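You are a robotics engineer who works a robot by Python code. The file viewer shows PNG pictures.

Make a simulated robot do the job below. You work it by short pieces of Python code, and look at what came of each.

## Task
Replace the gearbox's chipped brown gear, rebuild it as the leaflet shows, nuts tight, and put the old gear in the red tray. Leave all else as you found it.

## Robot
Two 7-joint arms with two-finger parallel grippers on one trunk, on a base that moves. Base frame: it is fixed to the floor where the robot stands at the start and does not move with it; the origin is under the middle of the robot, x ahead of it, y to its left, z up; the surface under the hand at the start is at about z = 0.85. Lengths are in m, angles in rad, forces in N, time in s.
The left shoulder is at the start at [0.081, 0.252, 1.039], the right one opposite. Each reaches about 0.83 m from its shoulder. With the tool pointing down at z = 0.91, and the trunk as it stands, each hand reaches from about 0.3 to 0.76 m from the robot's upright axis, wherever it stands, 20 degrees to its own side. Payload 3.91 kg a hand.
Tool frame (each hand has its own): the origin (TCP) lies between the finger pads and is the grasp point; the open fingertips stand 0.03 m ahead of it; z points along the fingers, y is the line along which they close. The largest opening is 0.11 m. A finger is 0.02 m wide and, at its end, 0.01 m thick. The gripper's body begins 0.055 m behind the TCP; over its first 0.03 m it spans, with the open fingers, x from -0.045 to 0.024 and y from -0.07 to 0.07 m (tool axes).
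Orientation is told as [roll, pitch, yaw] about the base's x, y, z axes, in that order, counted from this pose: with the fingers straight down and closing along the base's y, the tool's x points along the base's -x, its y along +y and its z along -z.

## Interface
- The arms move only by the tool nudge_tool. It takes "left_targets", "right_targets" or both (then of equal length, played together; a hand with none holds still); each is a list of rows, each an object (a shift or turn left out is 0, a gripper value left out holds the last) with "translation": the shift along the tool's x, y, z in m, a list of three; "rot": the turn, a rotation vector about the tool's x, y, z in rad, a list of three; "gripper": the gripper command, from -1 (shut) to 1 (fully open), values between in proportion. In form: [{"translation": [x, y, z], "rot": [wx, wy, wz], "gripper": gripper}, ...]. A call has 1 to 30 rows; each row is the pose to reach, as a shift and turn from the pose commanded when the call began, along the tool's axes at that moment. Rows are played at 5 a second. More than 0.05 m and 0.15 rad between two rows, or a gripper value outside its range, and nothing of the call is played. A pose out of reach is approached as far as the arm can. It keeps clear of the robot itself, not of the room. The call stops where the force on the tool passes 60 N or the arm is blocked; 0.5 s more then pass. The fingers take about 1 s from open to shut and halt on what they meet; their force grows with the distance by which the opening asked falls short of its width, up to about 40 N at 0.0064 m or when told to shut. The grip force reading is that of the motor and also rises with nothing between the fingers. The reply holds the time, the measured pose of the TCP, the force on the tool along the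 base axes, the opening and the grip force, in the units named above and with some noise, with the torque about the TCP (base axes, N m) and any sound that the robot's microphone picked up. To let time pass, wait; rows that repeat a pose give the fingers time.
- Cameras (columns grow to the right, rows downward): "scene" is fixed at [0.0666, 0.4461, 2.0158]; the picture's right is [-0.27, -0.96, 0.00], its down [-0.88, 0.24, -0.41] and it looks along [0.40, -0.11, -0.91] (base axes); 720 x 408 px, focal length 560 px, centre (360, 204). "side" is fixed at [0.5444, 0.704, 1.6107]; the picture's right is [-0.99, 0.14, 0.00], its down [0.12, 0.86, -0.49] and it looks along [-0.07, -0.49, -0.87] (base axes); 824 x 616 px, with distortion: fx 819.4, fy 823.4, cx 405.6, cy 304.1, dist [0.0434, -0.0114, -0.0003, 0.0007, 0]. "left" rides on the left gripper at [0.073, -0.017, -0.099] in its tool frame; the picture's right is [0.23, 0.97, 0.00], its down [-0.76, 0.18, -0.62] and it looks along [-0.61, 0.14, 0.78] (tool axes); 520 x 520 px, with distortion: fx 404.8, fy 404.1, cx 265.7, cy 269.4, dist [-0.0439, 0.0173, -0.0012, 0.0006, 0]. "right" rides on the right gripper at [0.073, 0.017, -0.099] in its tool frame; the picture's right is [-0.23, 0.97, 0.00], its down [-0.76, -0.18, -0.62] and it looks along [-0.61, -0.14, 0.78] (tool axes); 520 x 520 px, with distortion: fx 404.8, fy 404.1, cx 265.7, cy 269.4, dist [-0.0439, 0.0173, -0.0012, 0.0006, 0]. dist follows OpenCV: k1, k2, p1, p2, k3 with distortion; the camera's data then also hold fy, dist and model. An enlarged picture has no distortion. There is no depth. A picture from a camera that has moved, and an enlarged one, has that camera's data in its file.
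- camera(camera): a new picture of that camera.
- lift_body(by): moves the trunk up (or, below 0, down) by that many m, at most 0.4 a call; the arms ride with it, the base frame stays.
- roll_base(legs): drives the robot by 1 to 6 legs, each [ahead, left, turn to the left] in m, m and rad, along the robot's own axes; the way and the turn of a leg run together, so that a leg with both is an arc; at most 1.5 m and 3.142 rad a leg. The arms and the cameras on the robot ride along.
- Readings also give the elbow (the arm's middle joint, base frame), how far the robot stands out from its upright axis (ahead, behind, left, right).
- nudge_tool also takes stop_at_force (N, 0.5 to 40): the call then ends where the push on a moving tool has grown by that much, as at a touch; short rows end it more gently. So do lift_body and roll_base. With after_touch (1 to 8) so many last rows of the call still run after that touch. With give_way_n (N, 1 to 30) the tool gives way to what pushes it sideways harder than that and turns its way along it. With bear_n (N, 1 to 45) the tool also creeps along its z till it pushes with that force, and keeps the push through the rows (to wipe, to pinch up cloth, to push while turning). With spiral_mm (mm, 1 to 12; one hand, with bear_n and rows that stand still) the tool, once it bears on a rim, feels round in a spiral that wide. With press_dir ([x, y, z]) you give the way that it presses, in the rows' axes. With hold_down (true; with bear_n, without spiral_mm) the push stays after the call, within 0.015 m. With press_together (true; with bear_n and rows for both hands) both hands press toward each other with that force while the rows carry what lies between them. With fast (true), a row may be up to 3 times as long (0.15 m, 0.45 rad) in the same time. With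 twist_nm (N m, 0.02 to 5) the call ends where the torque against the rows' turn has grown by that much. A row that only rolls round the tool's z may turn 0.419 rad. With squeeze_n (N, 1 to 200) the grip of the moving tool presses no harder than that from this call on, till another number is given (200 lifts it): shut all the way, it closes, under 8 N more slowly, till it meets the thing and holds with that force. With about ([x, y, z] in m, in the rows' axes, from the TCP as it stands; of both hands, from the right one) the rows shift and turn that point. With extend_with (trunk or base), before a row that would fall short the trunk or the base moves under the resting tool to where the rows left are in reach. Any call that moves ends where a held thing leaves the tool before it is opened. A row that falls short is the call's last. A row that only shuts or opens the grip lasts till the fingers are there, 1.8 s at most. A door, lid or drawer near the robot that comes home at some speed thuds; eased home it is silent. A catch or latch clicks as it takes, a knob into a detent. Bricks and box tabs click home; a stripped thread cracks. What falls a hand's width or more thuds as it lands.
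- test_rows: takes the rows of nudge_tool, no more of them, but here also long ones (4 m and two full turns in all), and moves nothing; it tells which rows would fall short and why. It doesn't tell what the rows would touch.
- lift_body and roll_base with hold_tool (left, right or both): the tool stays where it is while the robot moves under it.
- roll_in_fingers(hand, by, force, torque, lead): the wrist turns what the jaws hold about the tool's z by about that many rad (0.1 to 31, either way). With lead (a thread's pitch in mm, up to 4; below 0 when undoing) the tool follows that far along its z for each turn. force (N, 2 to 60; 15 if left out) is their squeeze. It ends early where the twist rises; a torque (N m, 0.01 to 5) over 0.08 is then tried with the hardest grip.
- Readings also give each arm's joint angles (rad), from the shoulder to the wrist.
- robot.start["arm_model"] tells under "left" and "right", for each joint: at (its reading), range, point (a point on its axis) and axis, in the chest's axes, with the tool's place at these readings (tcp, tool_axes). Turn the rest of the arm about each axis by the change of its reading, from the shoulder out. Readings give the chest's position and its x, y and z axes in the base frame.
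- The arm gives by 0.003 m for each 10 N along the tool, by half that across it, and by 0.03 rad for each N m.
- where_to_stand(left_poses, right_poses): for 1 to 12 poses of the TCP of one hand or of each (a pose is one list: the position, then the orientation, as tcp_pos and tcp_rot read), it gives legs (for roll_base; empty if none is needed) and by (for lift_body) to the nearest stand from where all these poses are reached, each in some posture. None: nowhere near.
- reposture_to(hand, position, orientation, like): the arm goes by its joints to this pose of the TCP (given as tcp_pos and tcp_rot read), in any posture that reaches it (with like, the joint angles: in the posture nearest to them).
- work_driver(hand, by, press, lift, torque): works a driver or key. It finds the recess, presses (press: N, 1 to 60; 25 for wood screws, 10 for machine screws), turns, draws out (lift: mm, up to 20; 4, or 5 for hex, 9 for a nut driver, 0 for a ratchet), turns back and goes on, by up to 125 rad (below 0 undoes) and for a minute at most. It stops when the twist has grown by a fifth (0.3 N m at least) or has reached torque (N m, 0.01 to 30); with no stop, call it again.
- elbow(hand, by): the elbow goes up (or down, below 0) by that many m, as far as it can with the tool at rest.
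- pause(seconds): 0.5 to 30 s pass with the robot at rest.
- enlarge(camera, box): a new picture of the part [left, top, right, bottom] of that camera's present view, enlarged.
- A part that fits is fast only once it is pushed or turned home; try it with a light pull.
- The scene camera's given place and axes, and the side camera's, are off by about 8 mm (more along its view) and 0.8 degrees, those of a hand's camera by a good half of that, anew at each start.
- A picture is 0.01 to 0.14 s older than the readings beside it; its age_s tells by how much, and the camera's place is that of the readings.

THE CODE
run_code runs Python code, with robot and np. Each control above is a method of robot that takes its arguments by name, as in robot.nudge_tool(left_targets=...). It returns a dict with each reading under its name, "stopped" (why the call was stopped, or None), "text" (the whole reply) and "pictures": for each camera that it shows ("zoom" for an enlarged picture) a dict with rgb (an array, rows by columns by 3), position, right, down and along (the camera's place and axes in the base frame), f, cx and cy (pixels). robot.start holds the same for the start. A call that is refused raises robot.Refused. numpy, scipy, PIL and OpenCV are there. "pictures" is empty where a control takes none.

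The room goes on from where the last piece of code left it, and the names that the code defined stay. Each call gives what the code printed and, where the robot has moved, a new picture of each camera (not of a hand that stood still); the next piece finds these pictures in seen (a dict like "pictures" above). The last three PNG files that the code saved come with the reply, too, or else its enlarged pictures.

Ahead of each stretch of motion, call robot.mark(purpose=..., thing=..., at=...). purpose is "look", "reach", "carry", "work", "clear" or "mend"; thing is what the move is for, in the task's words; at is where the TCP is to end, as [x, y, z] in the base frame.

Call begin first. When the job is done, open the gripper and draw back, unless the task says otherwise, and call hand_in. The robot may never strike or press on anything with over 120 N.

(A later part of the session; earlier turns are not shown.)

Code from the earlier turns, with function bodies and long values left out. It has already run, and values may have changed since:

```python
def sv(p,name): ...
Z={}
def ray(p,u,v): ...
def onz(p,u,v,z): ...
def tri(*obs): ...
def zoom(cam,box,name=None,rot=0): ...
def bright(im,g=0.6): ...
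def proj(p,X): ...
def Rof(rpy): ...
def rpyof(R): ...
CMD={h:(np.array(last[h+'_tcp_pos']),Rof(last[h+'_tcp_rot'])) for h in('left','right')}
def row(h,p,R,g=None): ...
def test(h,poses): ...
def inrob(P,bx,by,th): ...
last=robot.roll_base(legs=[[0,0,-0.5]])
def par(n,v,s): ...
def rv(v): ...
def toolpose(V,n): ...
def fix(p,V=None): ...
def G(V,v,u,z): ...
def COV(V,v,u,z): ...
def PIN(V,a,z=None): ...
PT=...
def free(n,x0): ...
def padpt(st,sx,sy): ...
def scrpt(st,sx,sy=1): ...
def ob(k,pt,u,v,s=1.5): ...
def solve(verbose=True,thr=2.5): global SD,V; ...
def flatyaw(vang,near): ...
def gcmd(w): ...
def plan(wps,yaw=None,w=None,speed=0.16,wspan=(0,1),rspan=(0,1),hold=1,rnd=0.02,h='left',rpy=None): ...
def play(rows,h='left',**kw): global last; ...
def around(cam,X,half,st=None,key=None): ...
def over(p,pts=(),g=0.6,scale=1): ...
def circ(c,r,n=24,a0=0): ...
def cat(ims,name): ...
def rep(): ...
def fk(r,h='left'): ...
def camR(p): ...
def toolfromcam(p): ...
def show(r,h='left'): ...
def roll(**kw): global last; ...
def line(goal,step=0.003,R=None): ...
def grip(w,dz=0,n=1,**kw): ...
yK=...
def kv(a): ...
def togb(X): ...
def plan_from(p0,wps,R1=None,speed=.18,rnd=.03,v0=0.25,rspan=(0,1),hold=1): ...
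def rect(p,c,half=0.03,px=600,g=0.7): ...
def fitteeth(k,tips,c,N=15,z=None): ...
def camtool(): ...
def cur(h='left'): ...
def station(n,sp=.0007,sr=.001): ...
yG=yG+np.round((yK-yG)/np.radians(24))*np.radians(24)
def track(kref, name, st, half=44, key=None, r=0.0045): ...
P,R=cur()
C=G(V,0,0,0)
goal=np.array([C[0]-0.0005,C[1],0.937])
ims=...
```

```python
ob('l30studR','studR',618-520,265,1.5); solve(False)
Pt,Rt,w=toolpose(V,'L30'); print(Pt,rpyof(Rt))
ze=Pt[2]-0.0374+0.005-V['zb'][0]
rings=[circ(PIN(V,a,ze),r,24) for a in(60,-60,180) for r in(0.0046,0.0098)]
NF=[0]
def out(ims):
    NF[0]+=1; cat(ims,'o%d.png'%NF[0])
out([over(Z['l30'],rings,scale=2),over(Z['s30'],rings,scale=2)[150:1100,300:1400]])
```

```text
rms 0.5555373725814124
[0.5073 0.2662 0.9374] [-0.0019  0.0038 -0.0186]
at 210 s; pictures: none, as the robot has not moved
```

View /workdir/runs/start0/o1.png

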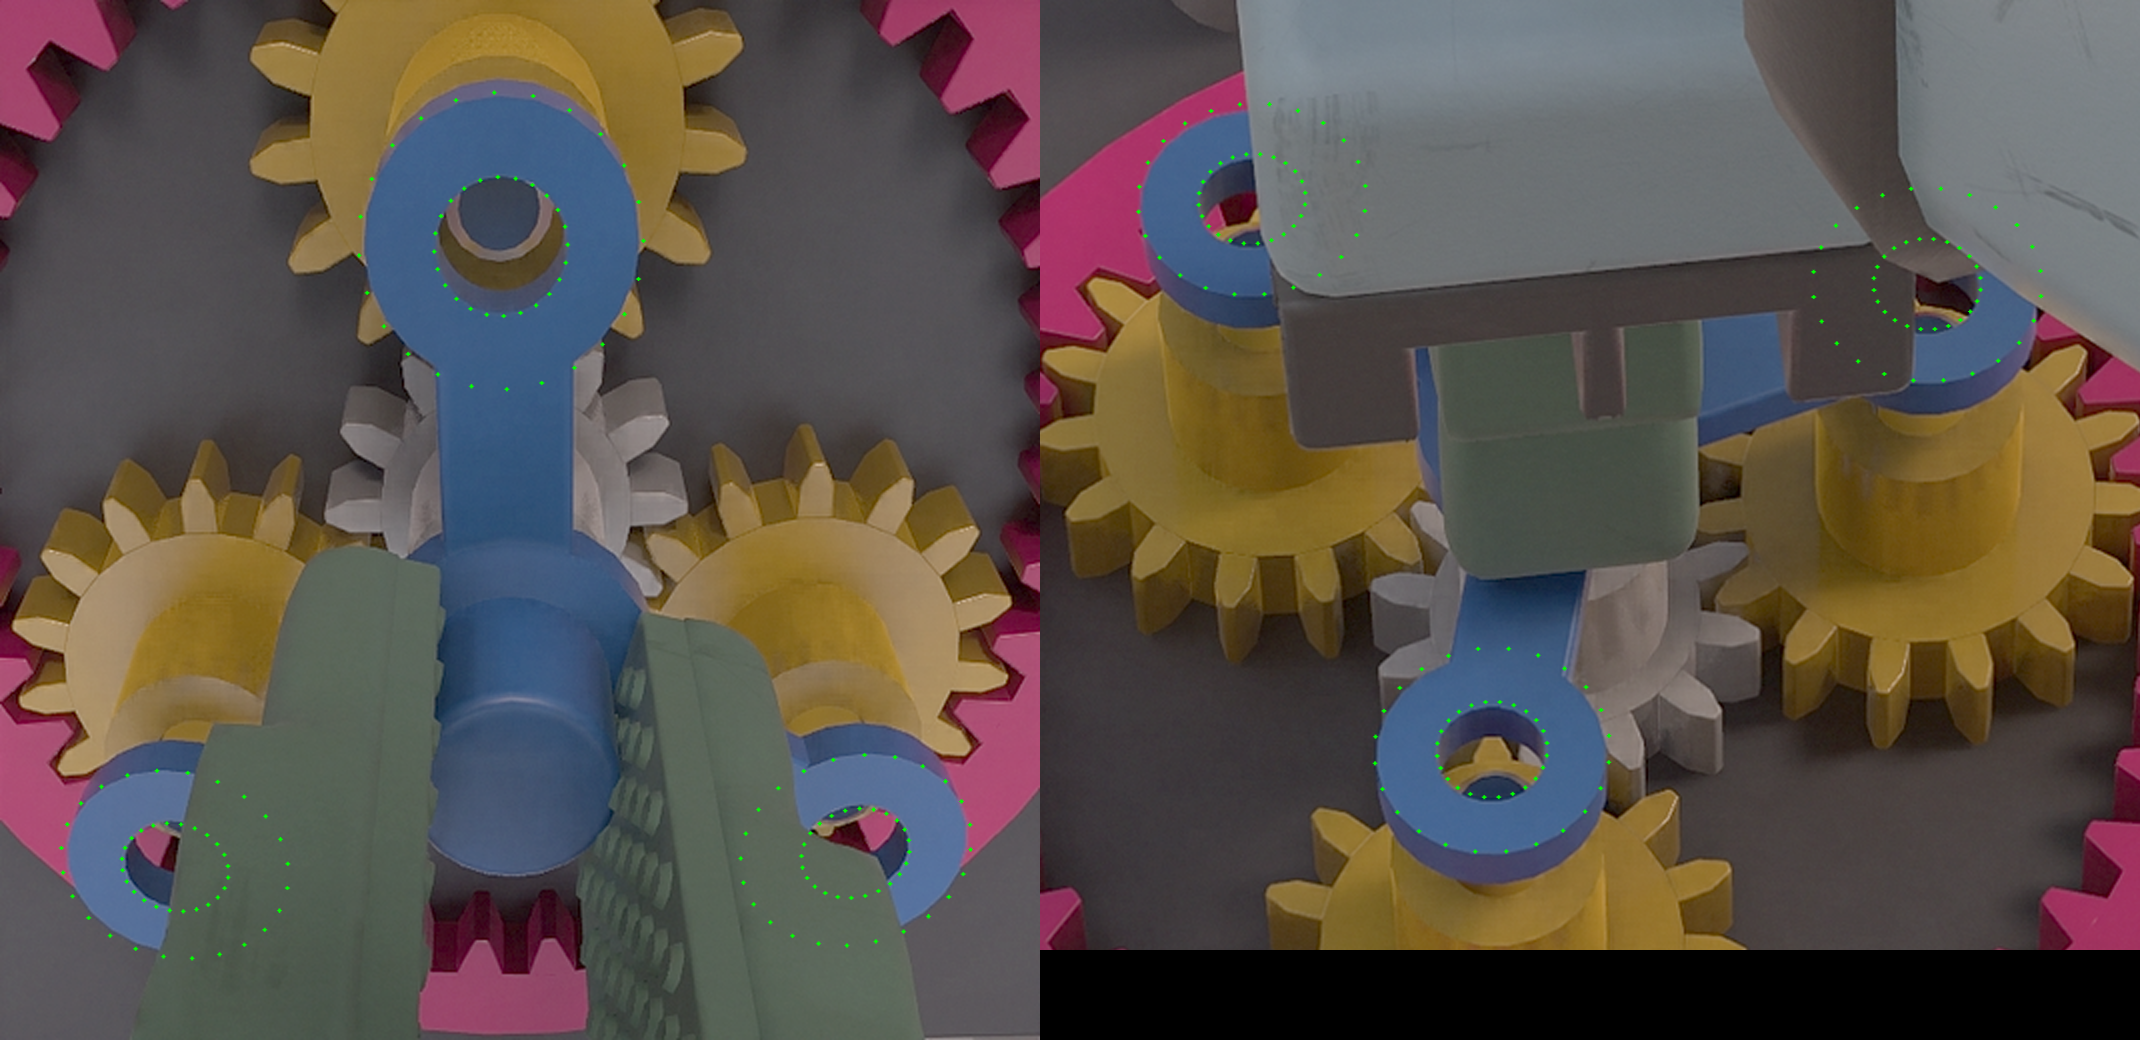

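```python
P,R=cur()
play(line(P+[0,0,-0.018],0.002),stop_at_force=6)
station('L31'); Z['l31']=zoom('left',[160,50,390,280]); Z['l31']['st']='L31'
out([over(Z['l31'],['pinA','pinB','pinC']),over(around('left',PT['pinC'](V),44,'L31','l31c')),over(around('side',G(V,0,0,.035),69,key='s31'),['pinA','pinB','pinC'])])
```

```text
t 211.9 stopped: stopped in row 9 (left hand): the force on the tool changed by as much as was asked; the commanded pose now lies on the row's line, as far along as the tool got | pos [0.5064 0.2668 0.9253] rot [-0.0017  0.0036 -0.0198] (read [0.5069, 0.2668, 0.9248] ) F [-0.5, 0.4, 1.0] M [-0.03, 0.0, 0.03] w 0.0142 g 40.1
  > left joints allow a turn about the tool's z of: [3.84, -2.443]
  > stopped in row 9 (left hand): the force on the tool changed by as much as was asked; the commanded pose now lies on the row's line, as far along as the tool got
at 212 s; pictures: scene, left, side, o2.png
```

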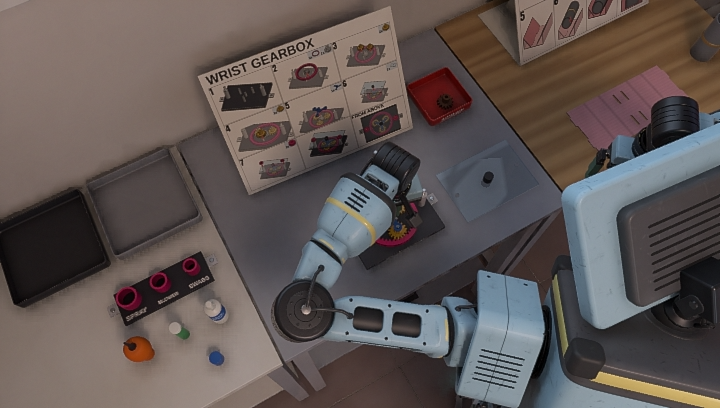

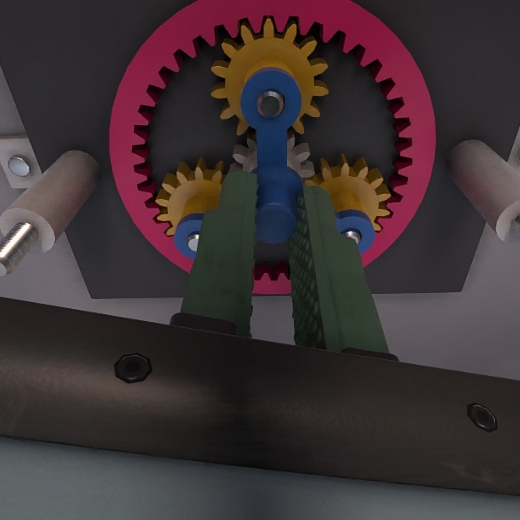

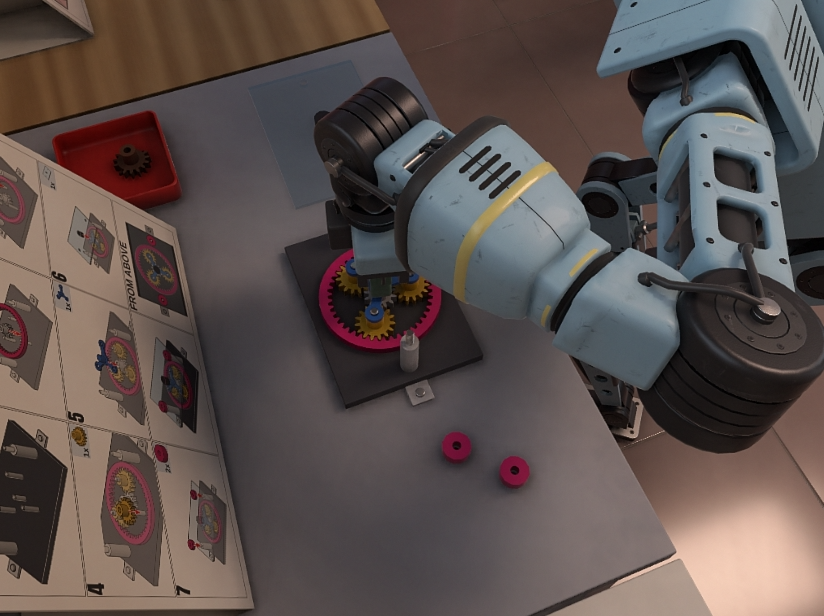

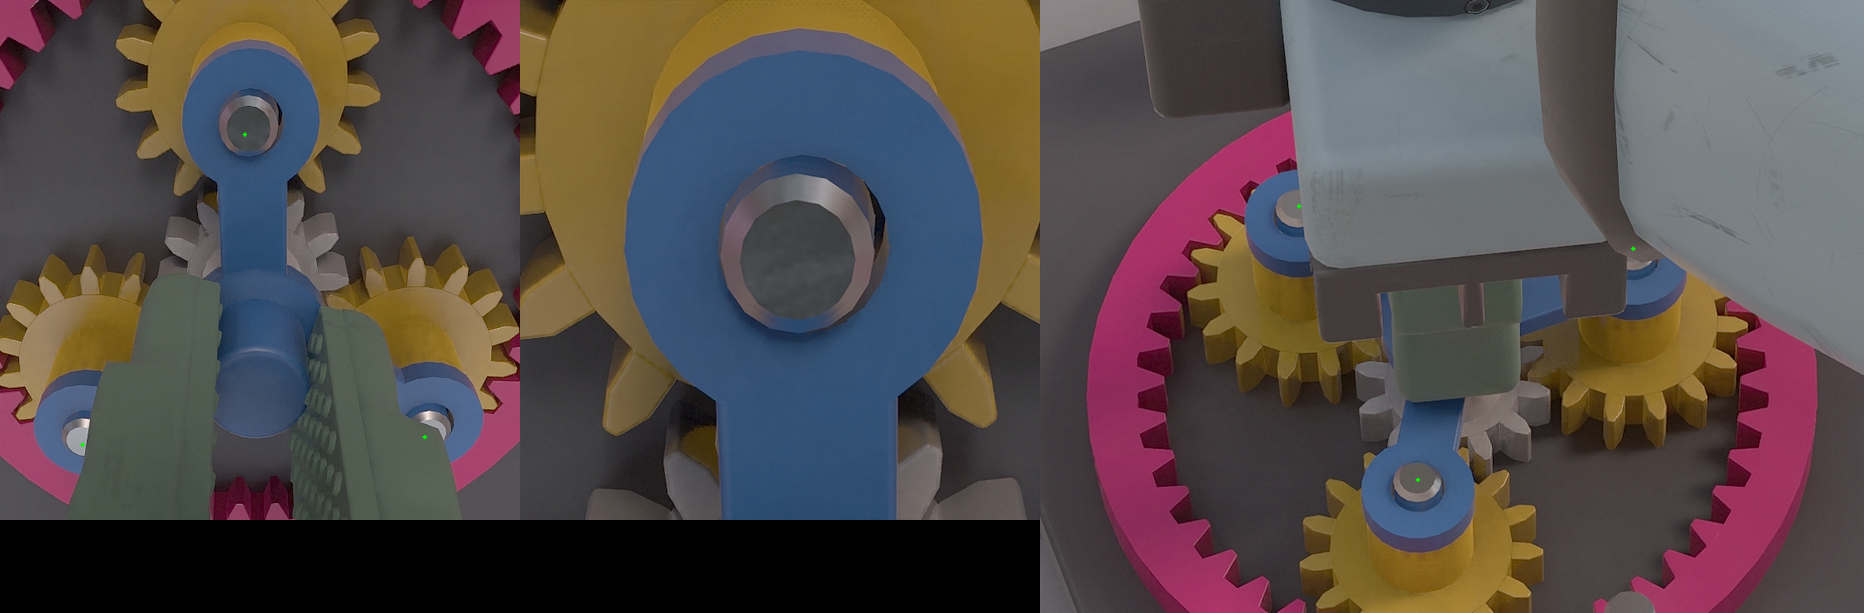

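```python
P,R=cur()
robot.mark(purpose='clear',thing='blue carrier',at=P.tolist())
grip(0.030)
station('L32'); i0=over(around('left',PT['pinC'](V),44,'L32','l32c'))
goal=np.array([0.5447,0.0192,0.8875])
robot.mark(purpose='reach',thing="cover's knob",at=goal.tolist())
rows=plan([[P[0],P[1],0.988],[goal[0],goal[1],0.985],goal],yaw=yK-0.002,w=0.038,wspan=(.2,.3),rnd=.03,speed=.2)
t=robot.test_rows(left_targets=rows)['text']; print(t)
if 'every row' in t:
    play(rows); print(last['left_joint angles'])
    station('L33'); out([i0,over(Z['l15c']),over(Z['l14'])])
```

```text
t 212.5 stopped: None | pos [0.5065 0.2668 0.9255] rot [-0.0021  0.0031 -0.0192] (read [0.5069, 0.2668, 0.9248] ) F [-0.7, 0.5, 0.3] M [-0.03, 0.0, -0.02] w 0.0303 g 0.1
  > left joints allow a turn about the tool's z of: [3.84, -2.443]
every row is in reach
t 216.7 stopped: None | pos [0.5443 0.0181 0.8879] rot [-0.0027  0.0049 -0.0219] (read [0.5449, 0.018, 0.8869] ) F [-1.0, -0.3, 0.2] M [0.0, -0.01, -0.03] w 0.0383 g 0.1
  > left joints allow a turn about the tool's z of: [4.363, -1.745]
[-0.143, 2.354, 0.63, 2.021, 2.002, -1.117, 1.339]
at 217 s; pictures: scene, left, side, o3.png
```

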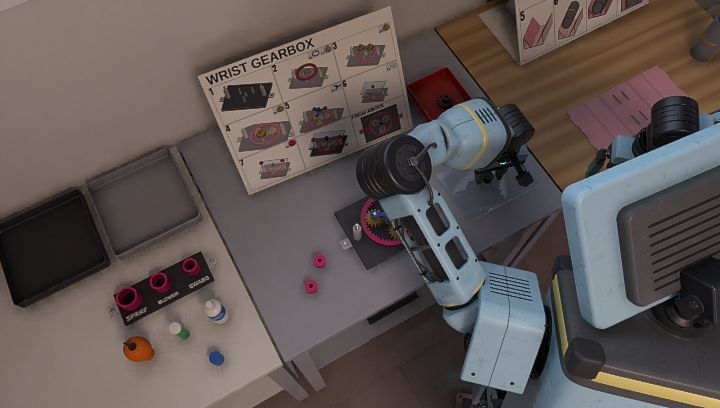

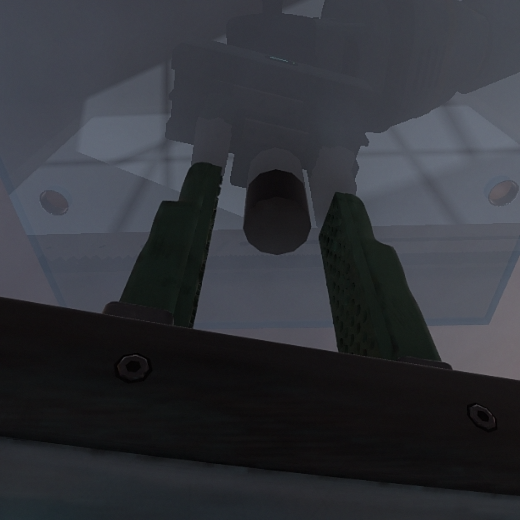

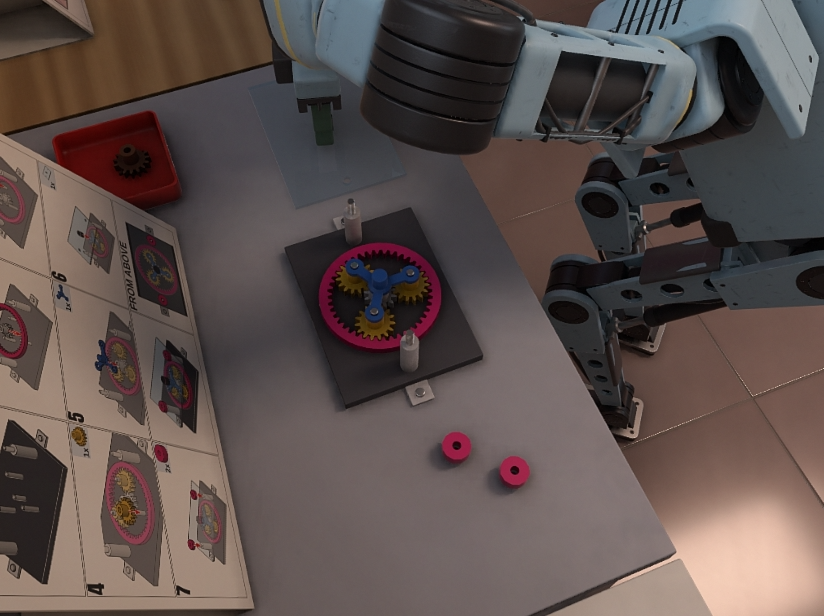

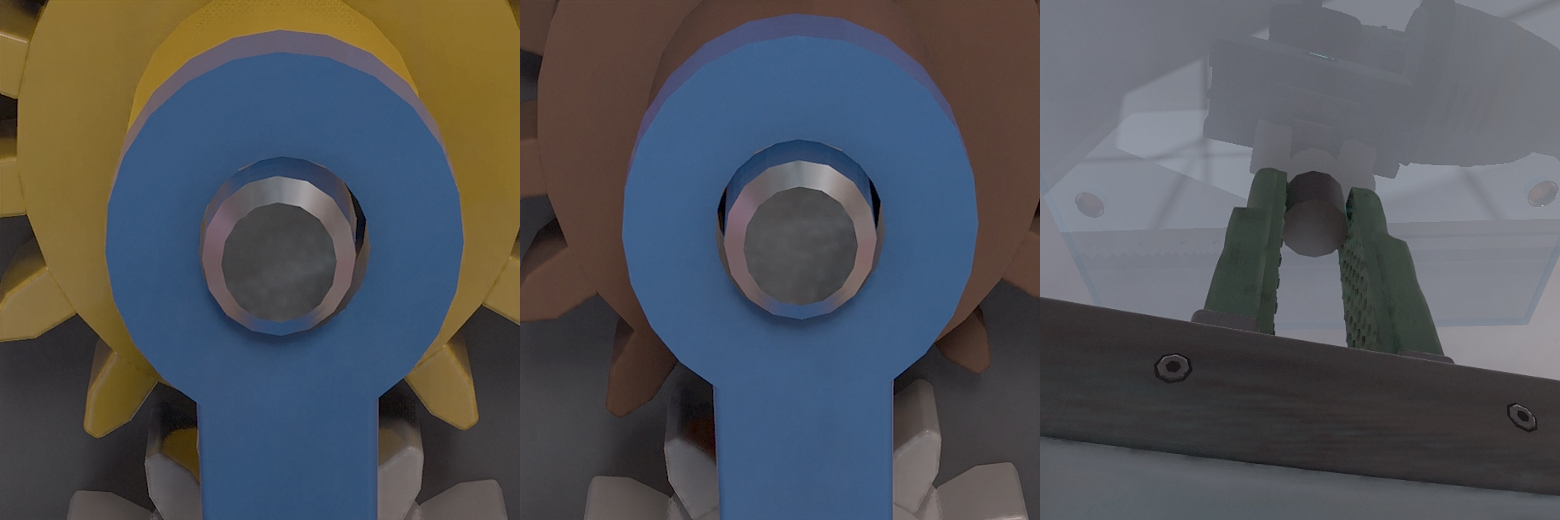

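```python
imc=over(around('side',G(V,0,0,.02),69,key='s33'))
grip(None)
P,R=cur(); goal=np.array([0.5077,0.2662,0.9725])
robot.mark(purpose='carry',thing='cover',at=[goal[0],goal[1],0.9475])
rows=plan([[P[0],P[1],1.0],[goal[0],goal[1],1.0],goal],yaw=yK+0.002,rnd=.025,speed=.18)
t=robot.test_rows(left_targets=rows)['text']; print(t)
if 'every row' in t and 0.019<last['left_gripper_width']<0.023:
    play(rows); print(last['left_joint angles'])
    station('L34')
    Z['l34a']=zoom('left',[6,160,94,248]); Z['l34b']=zoom('left',[432,150,520,238])
    for k in('l34a','l34b'): Z[k]['st']='L34'
    out([over(Z['l34a'],['studR']),over(Z['l34b'],['studL']),over(around('left',PT['pinC'](V),44,'L34','l34c'),['pinC'])])
    out([over(around('side',PT[n](V),69,key='s34'+n),[n]) for n in('studR','studL')])
    out([over(Z['l14a']),over(Z['l14b']),imc])
```

```text
t 217.2 stopped: None | pos [0.5451 0.0189 0.888 ] rot [-0.0045 -0.004  -0.0228] (read [0.5457, 0.0189, 0.8882] ) F [-0.2, 0.1, -0.6] M [-0.1, -0.09, -0.03] w 0.0208 g 40.2
  > left joints allow a turn about the tool's z of: [4.363, -1.745]
every row is in reach
t 221.3 stopped: None | pos [0.5091 0.2657 0.9733] rot [ 0.0033 -0.0003 -0.0238] (read [0.5095, 0.266, 0.9725] ) F [0.0, 0.4, -2.3] M [0.0, -0.01, -0.01] w 0.0209 g 40.2
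  > left joints allow a turn about the tool's z of: [3.84, -2.443]
[1.372, 1.936, -0.527, 2.171, 1.944, -1.658, 0.869]
at 221 s; pictures: scene, left, side, o4.png, o5.png, o6.png
```

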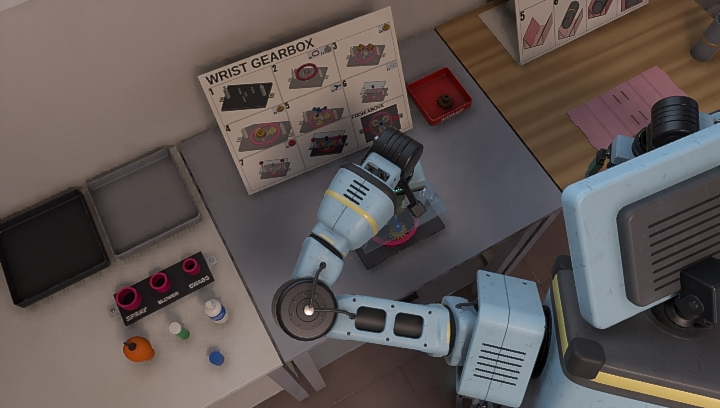

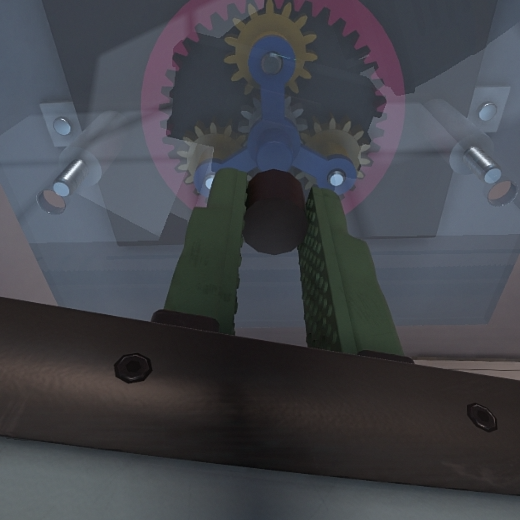

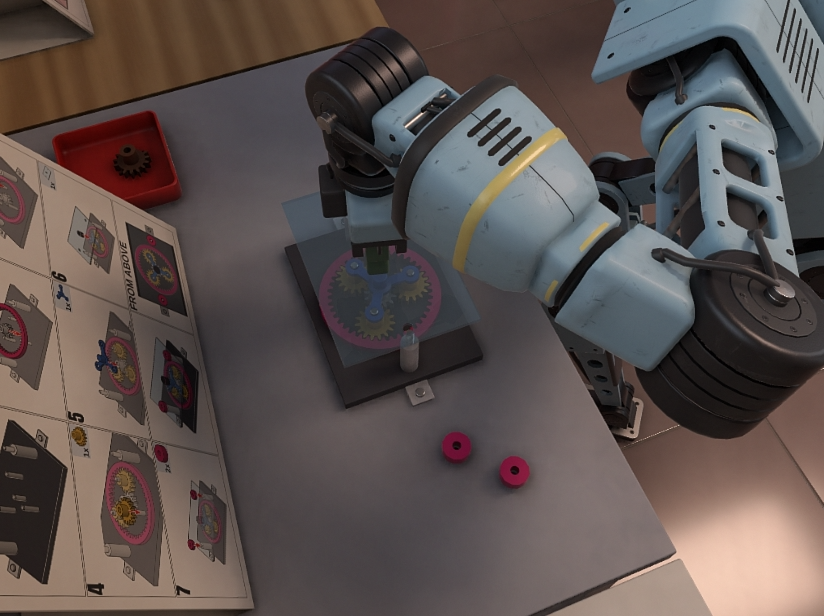

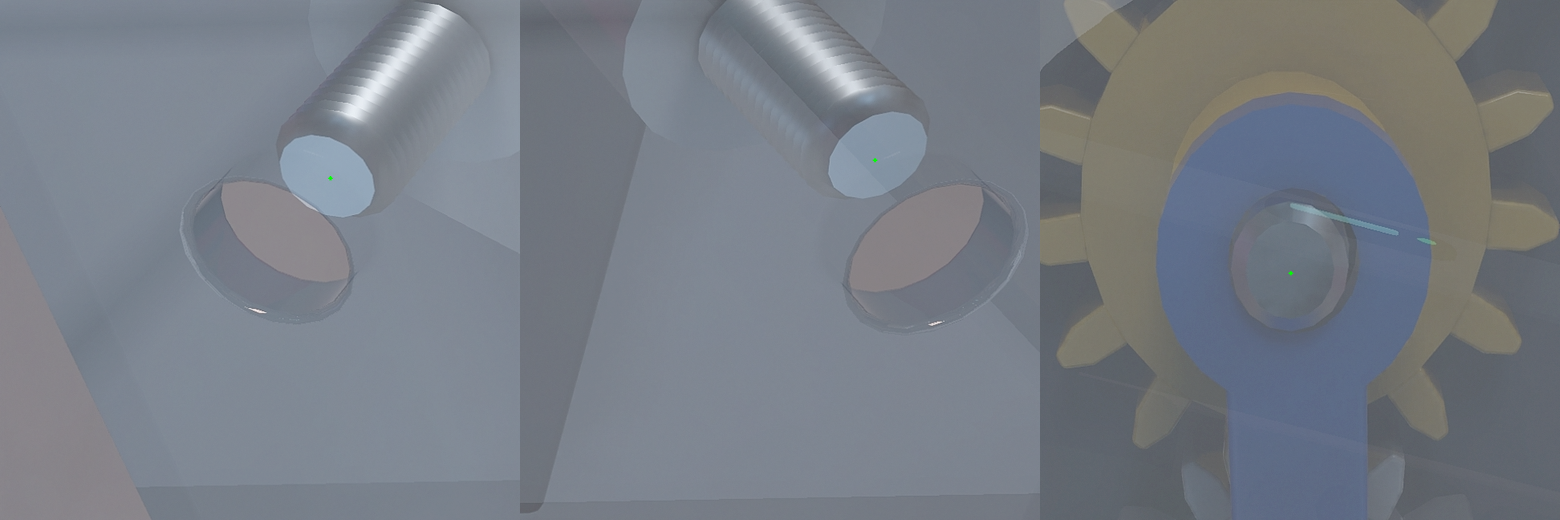

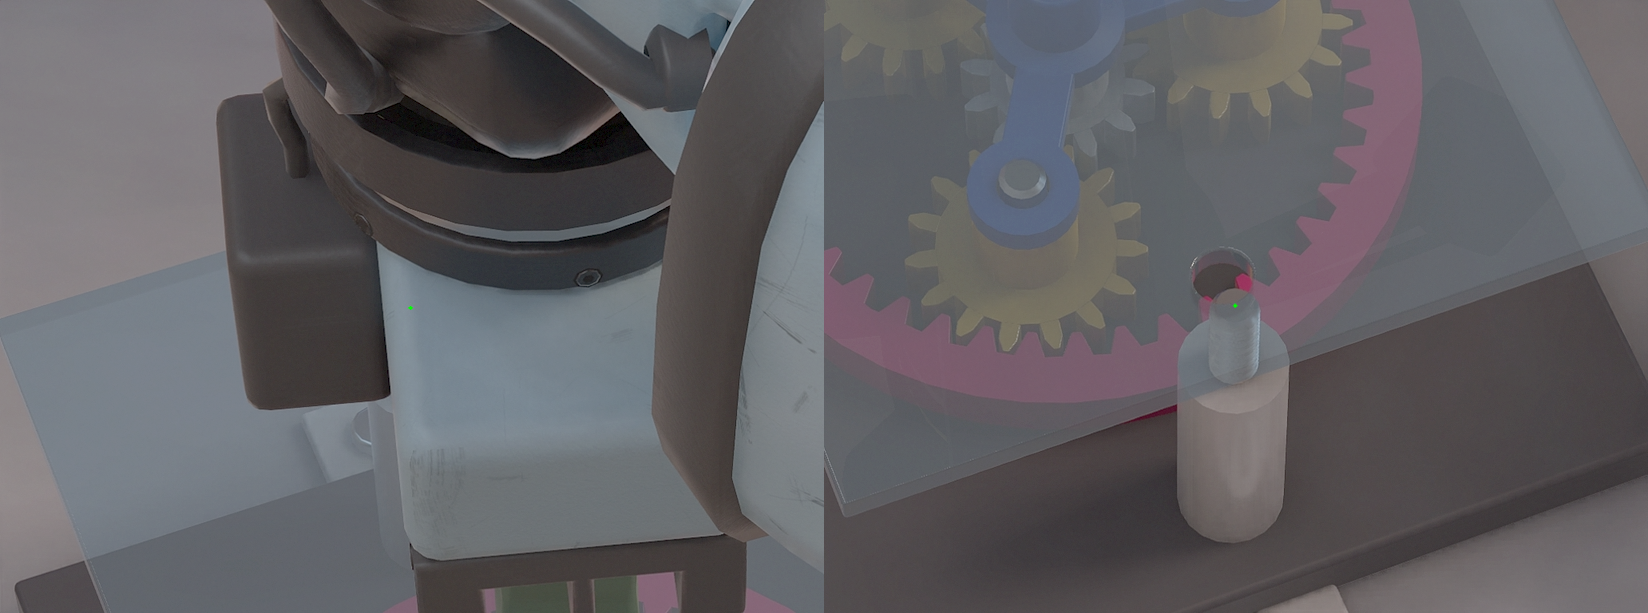

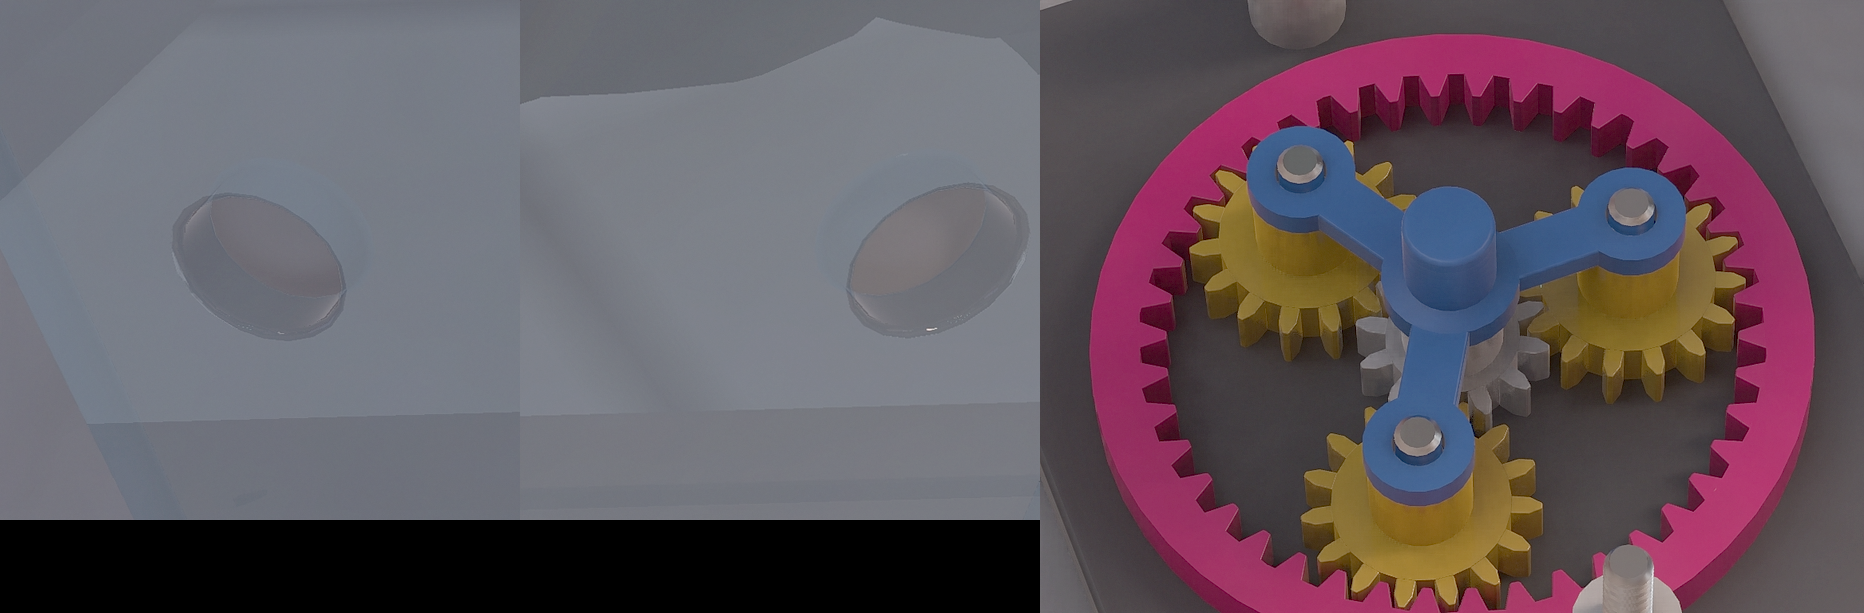

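```python
ob('l34a','studR',327,176,1.5); ob('l34b','studL',877.5-520,155,1.5); ob('l34c','pinC',1291-1040,270,2); ob('s34studL','studL',1235-824,305,1.5)
solve(False)
Pt,Rt,w=toolpose(V,'L34'); print(Pt,rpyof(Rt))
HL,e=tri((fix(Z['l34b']),414.5,256.5),(fix(Z['s34studL']),397.5,275)); print('HL',HL,e,HL-PT['studL'](V))
o,d=ray(fix(Z['l34a']),266.5,250.5)
from scipy.optimize import brentq
t=brentq(lambda t:np.linalg.norm(o+t*d-HL)-2*V['du'][0],0.13,0.22); HR=o+t*d; print('HR',HR,HR-PT['studR'](V))
print('mid in tool',Rt.T@((HL+HR)/2-Pt))
for z in (0.938,0.939,0.94):
    a=onz(fix(Z['l34b']),414.5,256.5,z); b=onz(fix(Z['l34a']),266.5,250.5,z); print(z,a-PT['studL'](V),b-PT['studR'](V),np.linalg.norm(a-b))
print('cov2',onz(fix(Z['s34studR']),-2,321,0.939)-PT['cov2'](V),'cov1',onz(fix(Z['s34studL']),841-824,503,0.939)-PT['cov1'](V))
```

```text
rms 0.5520787036624374
[0.5094 0.2658 0.9731] [ 0.0036 -0.0001 -0.0242]
HL [0.4898 0.3459 0.9402] [0.0002, 0.0002] [ 0.002  -0.0001  0.0104]
HR [0.5275 0.1858 0.9388] [ 0.0008 -0.0004  0.009 ]
mid in tool [ 0.0007 -0.      0.0336]
0.938 [0.0027 0.0016 0.0082] [ 0.0013 -0.0008  0.0082] 0.1664717698503749
0.939 [0.0023 0.0009 0.0092] [ 0.0007 -0.0003  0.0092] 0.16520868768737665
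0.94 [0.0019 0.0001 0.0102] [-0.      0.0002  0.0102] 0.16394560552437837
cov2 [ 0.0004 -0.0003  0.0247] cov1 [ 0.0028 -0.0012  0.0247]
at 221 s; pictures: none, as the robot has not moved
```

```python
P,R=cur(); CMD['left']=(P,R)
R1=rv([-0.004,0,0.008])@R; d=np.array([-0.0014,0.0003,0])
rows=[row('left',P+d+[0,0,-0.0008],R1),row('left',P+d+[0,0,-0.002],R1)]+[row('left',P+d+[0,0,-z],R1) for z in np.arange(0.004,0.0325,0.0025)]
play(rows,stop_at_force=6)
station('L35')
Z['l35a']=zoom('left',[0,150,100,250]); Z['l35b']=zoom('left',[420,140,520,240])
for k in('l35a','l35b'): Z[k]['st']='L35'
out([over(Z['l35a'],['studR']),over(Z['l35b'],['studL']),over(around('side',PT['studL'](V),69,key='s35'),['studL','cov1','cov4'])])
```

```text
t 224.6 stopped: stopped in row 14 (left hand): the force on the tool changed by as much as was asked; the commanded pose now lies on the row's line, as far along as the tool got | pos [0.5068 0.266  0.9481] rot [-0.002  -0.0045 -0.0144] (read [0.5069, 0.2665, 0.9479] ) F [0.1, -0.3, -1.3] M [0.0, -0.01, 0.0] w 0.0209 g 39.8
  > left joints allow a turn about the tool's z of: [3.84, -2.443]
  > stopped in row 14 (left hand): the force on the tool changed by as much as was asked; the commanded pose now lies on the row's line, as far along as the tool got
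at 225 s; pictures: scene, left, side, o7.png
```

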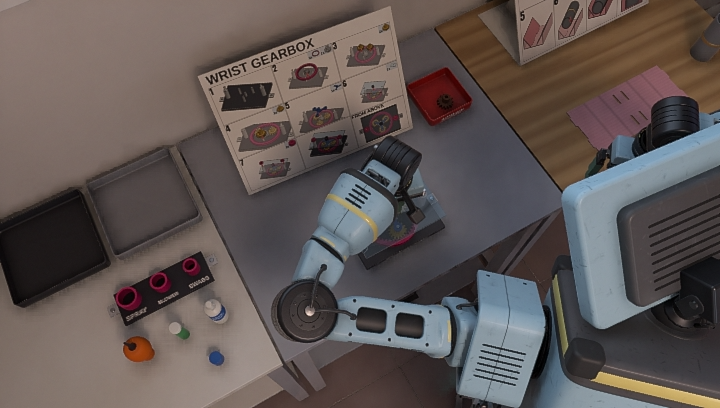

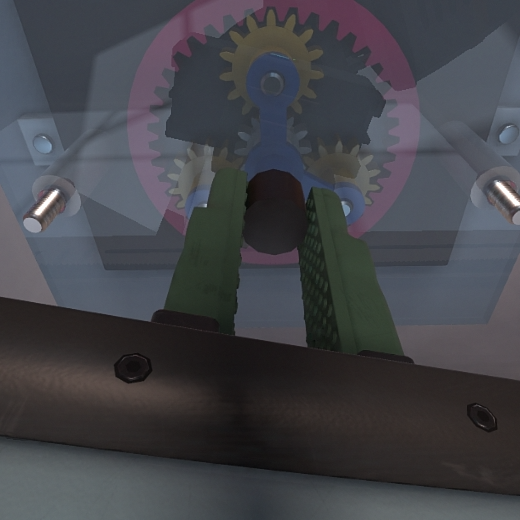

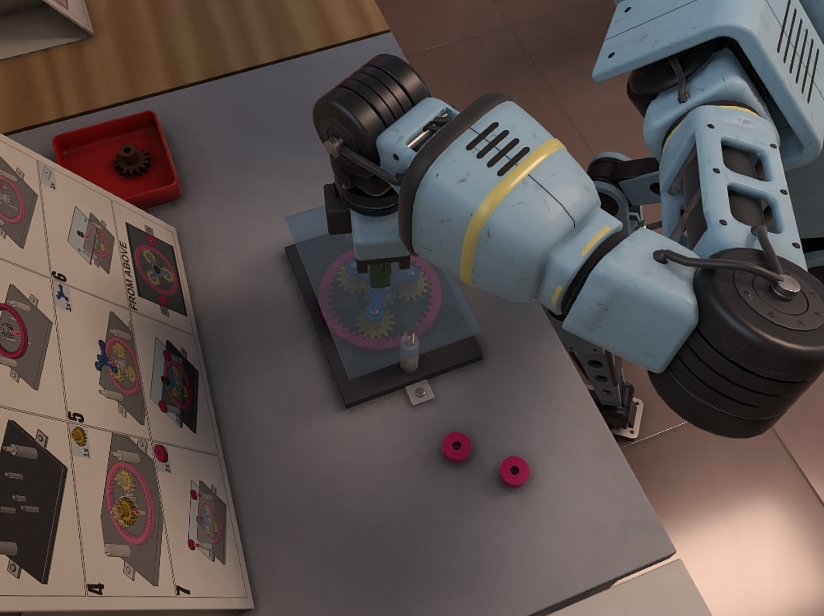

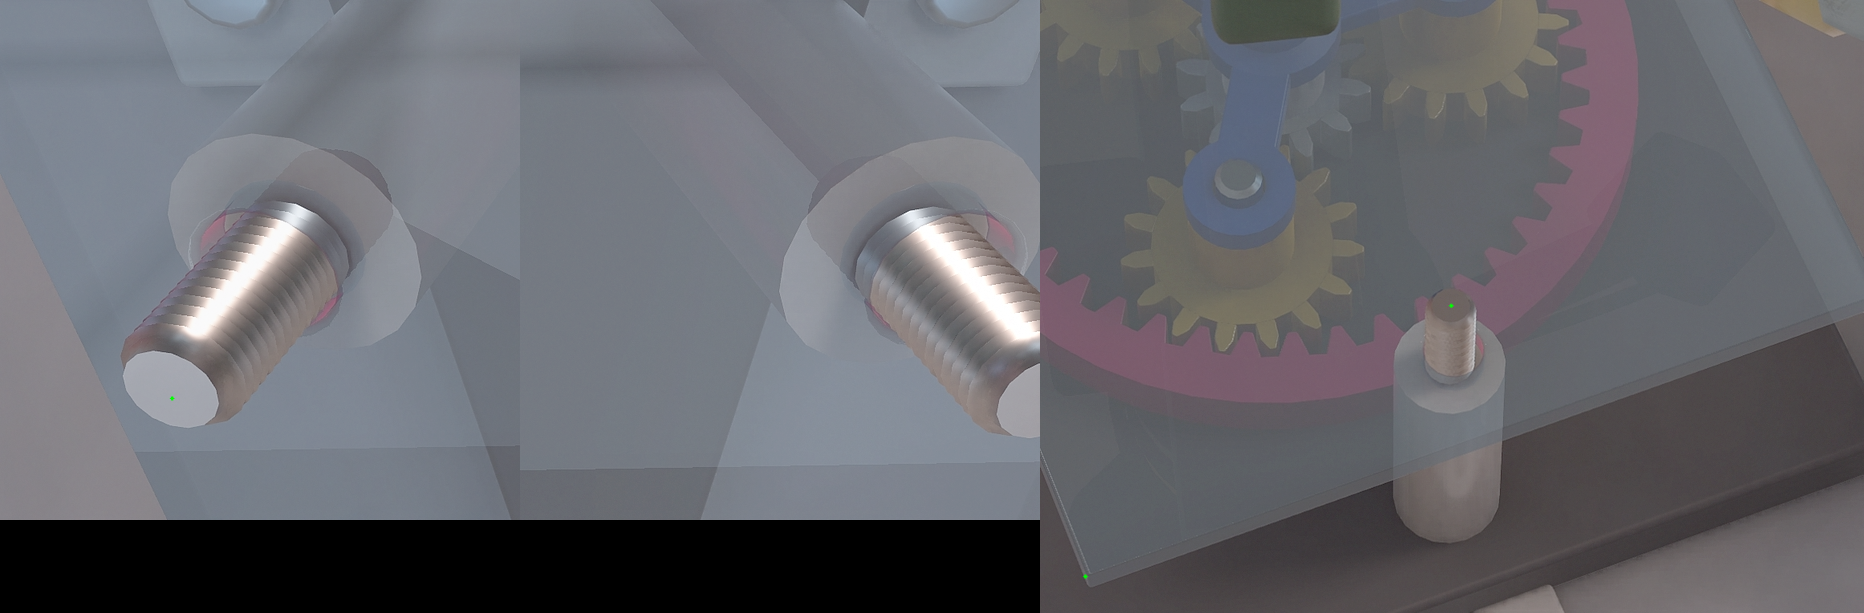

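```python
def vertang(k,c,uvs):
    q=fix(Z[k]); A=[]
    for uv in uvs:
        d=onz(q,*uv,c[2])-c; A.append(np.arctan2(d[1],d[0]))
    m=np.exp(12j*np.array(A)).mean(); return np.angle(m)/12,abs(m)
vaR,qq=vertang('l8',V['XpnR'],[(u-520,v) for u,v in[(905,291),(879,346),(833,378),(770,387),(708,371),(664,330),(650,276),(668,218),(718,181)]]); print(vaR,qq)
vaL,qq=vertang('l11',V['XpnL'],[(386,248),(374,303),(334,345),(275,365),(212,360),(161,329),(133,279),(137,223),(175,177)]); print(vaL,qq)
ynR=flatyaw(vaR,0); ynL=flatyaw(vaL,0.15); print(ynR,ynL,V['XpnR'],V['XpnL'])
P,R=cur()
robot.mark(purpose='clear',thing='cover',at=P.tolist())
grip(0.041)
goal=np.r_[V['XpnR'][:2],0.8828]
robot.mark(purpose='reach',thing='right nut',at=goal.tolist())
play(plan([[P[0],P[1],0.992],[goal[0],goal[1],0.985],goal],yaw=ynR,rnd=.025,speed=.18))
station('L36'); around('left',V['XpnR'],87,'L36','l36'); out([over(Z['l36'],['pnR'])])
```

```text
0.1621172572682896 0.9830875848670237
0.1052141070248299 0.9909053143261217
-0.09968213053085984 0.3670134948239793 [0.4553 0.4391 0.8661] [0.4053 0.4702 0.8654]
t 225.2 stopped: None | pos [0.507  0.2664 0.9489] rot [ 0.0001  0.0045 -0.0136] (read [0.5072, 0.2665, 0.9479] ) F [0.3, 0.1, -1.0] M [0.01, -0.01, 0.01] w 0.0407 g 0.0
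  > left joints allow a turn about the tool's z of: [3.84, -2.443]
t 228.1 stopped: None | pos [0.4556 0.4391 0.8819] rot [-0.0041 -0.0039 -0.1055] (read [0.4556, 0.4399, 0.882] ) F [0.5, 0.9, 0.0] M [-0.04, 0.02, -0.03] w 0.0407 g 0.0
  > left joints allow a turn about the tool's z of: [3.142, -3.142]
at 228 s; pictures: scene, left, side, o8.png
```

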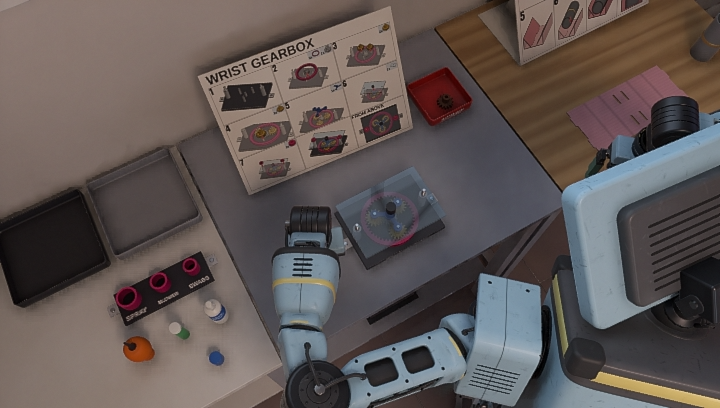

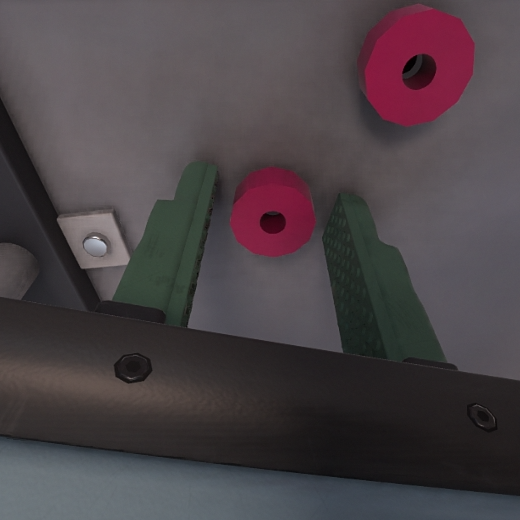

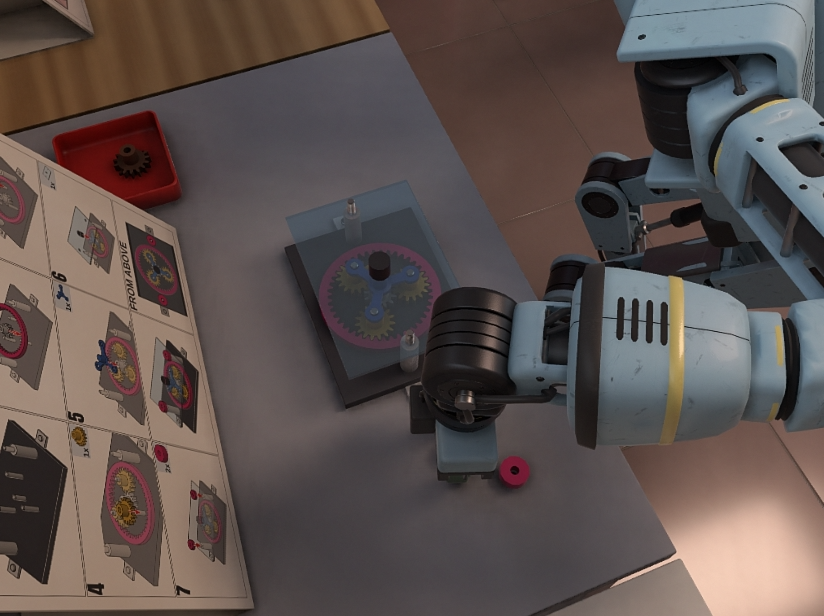

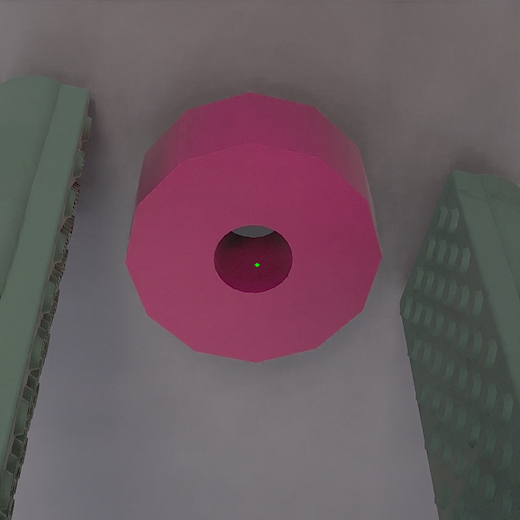

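```python
ob('l36','pnR',253.5,259,1); i1=over(around('left',V['XpnL'],66,'L36','l36L'),['pnL']); track('l7','boltL','L36')
grip(None)
station('L37'); Z['l37']=zoom('left',[190,130,360,300]); Z['l37']['st']='L37'
P,R=cur(); S=PT['studR'](V); goal=np.array([S[0]+0.0004,S[1],0.9665])
robot.mark(purpose='carry',thing='right nut',at=[S[0],S[1],0.952])
play(plan([[P[0],P[1],0.997],[goal[0],goal[1],0.995],goal],yaw=0.0,rnd=.025,speed=.19))
station('L38'); Z['l38']=zoom('left',[190,130,360,300]); Z['l38']['st']='L38'
out([i1,over(Z['l37'],['pnR']),over(Z['l38'],['studR'])])
out([over(around('left',PT[n](V),44,'L38','l38'+n),[n]) for n in('boltR','pinB','pinC')])
out([over(around('side',S,69,key='s38'),['studR']),over(around('scene',S,60,key='sc38'),['studR'])]); print(last['left_joint angles'])
```

```text
track boltL [-0.35 -0.4   0.  ] 0.92
t 228.7 stopped: None | pos [0.4556 0.4389 0.8819] rot [-0.0041 -0.0038 -0.1055] (read [0.4556, 0.4396, 0.8819] ) F [0.2, -0.6, -0.5] M [0.02, 0.0, 0.0] w 0.0266 g 39.9
  > left joints allow a turn about the tool's z of: [3.142, -3.142]
t 232.5 stopped: None | pos [0.5281 0.1857 0.9656] rot [0.0066 0.0017 0.0008] (read [0.5293, 0.1853, 0.9651] ) F [0.6, -0.7, 0.7] M [0.01, -0.02, 0.01] w 0.0266 g 40.2
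  > left joints allow a turn about the tool's z of: [4.189, -2.269]
[0.658, 1.92, 0.131, 2.152, 1.969, -1.548, 1.089]
at 232 s; pictures: scene, left, side, o9.png, o10.png, o11.png
```

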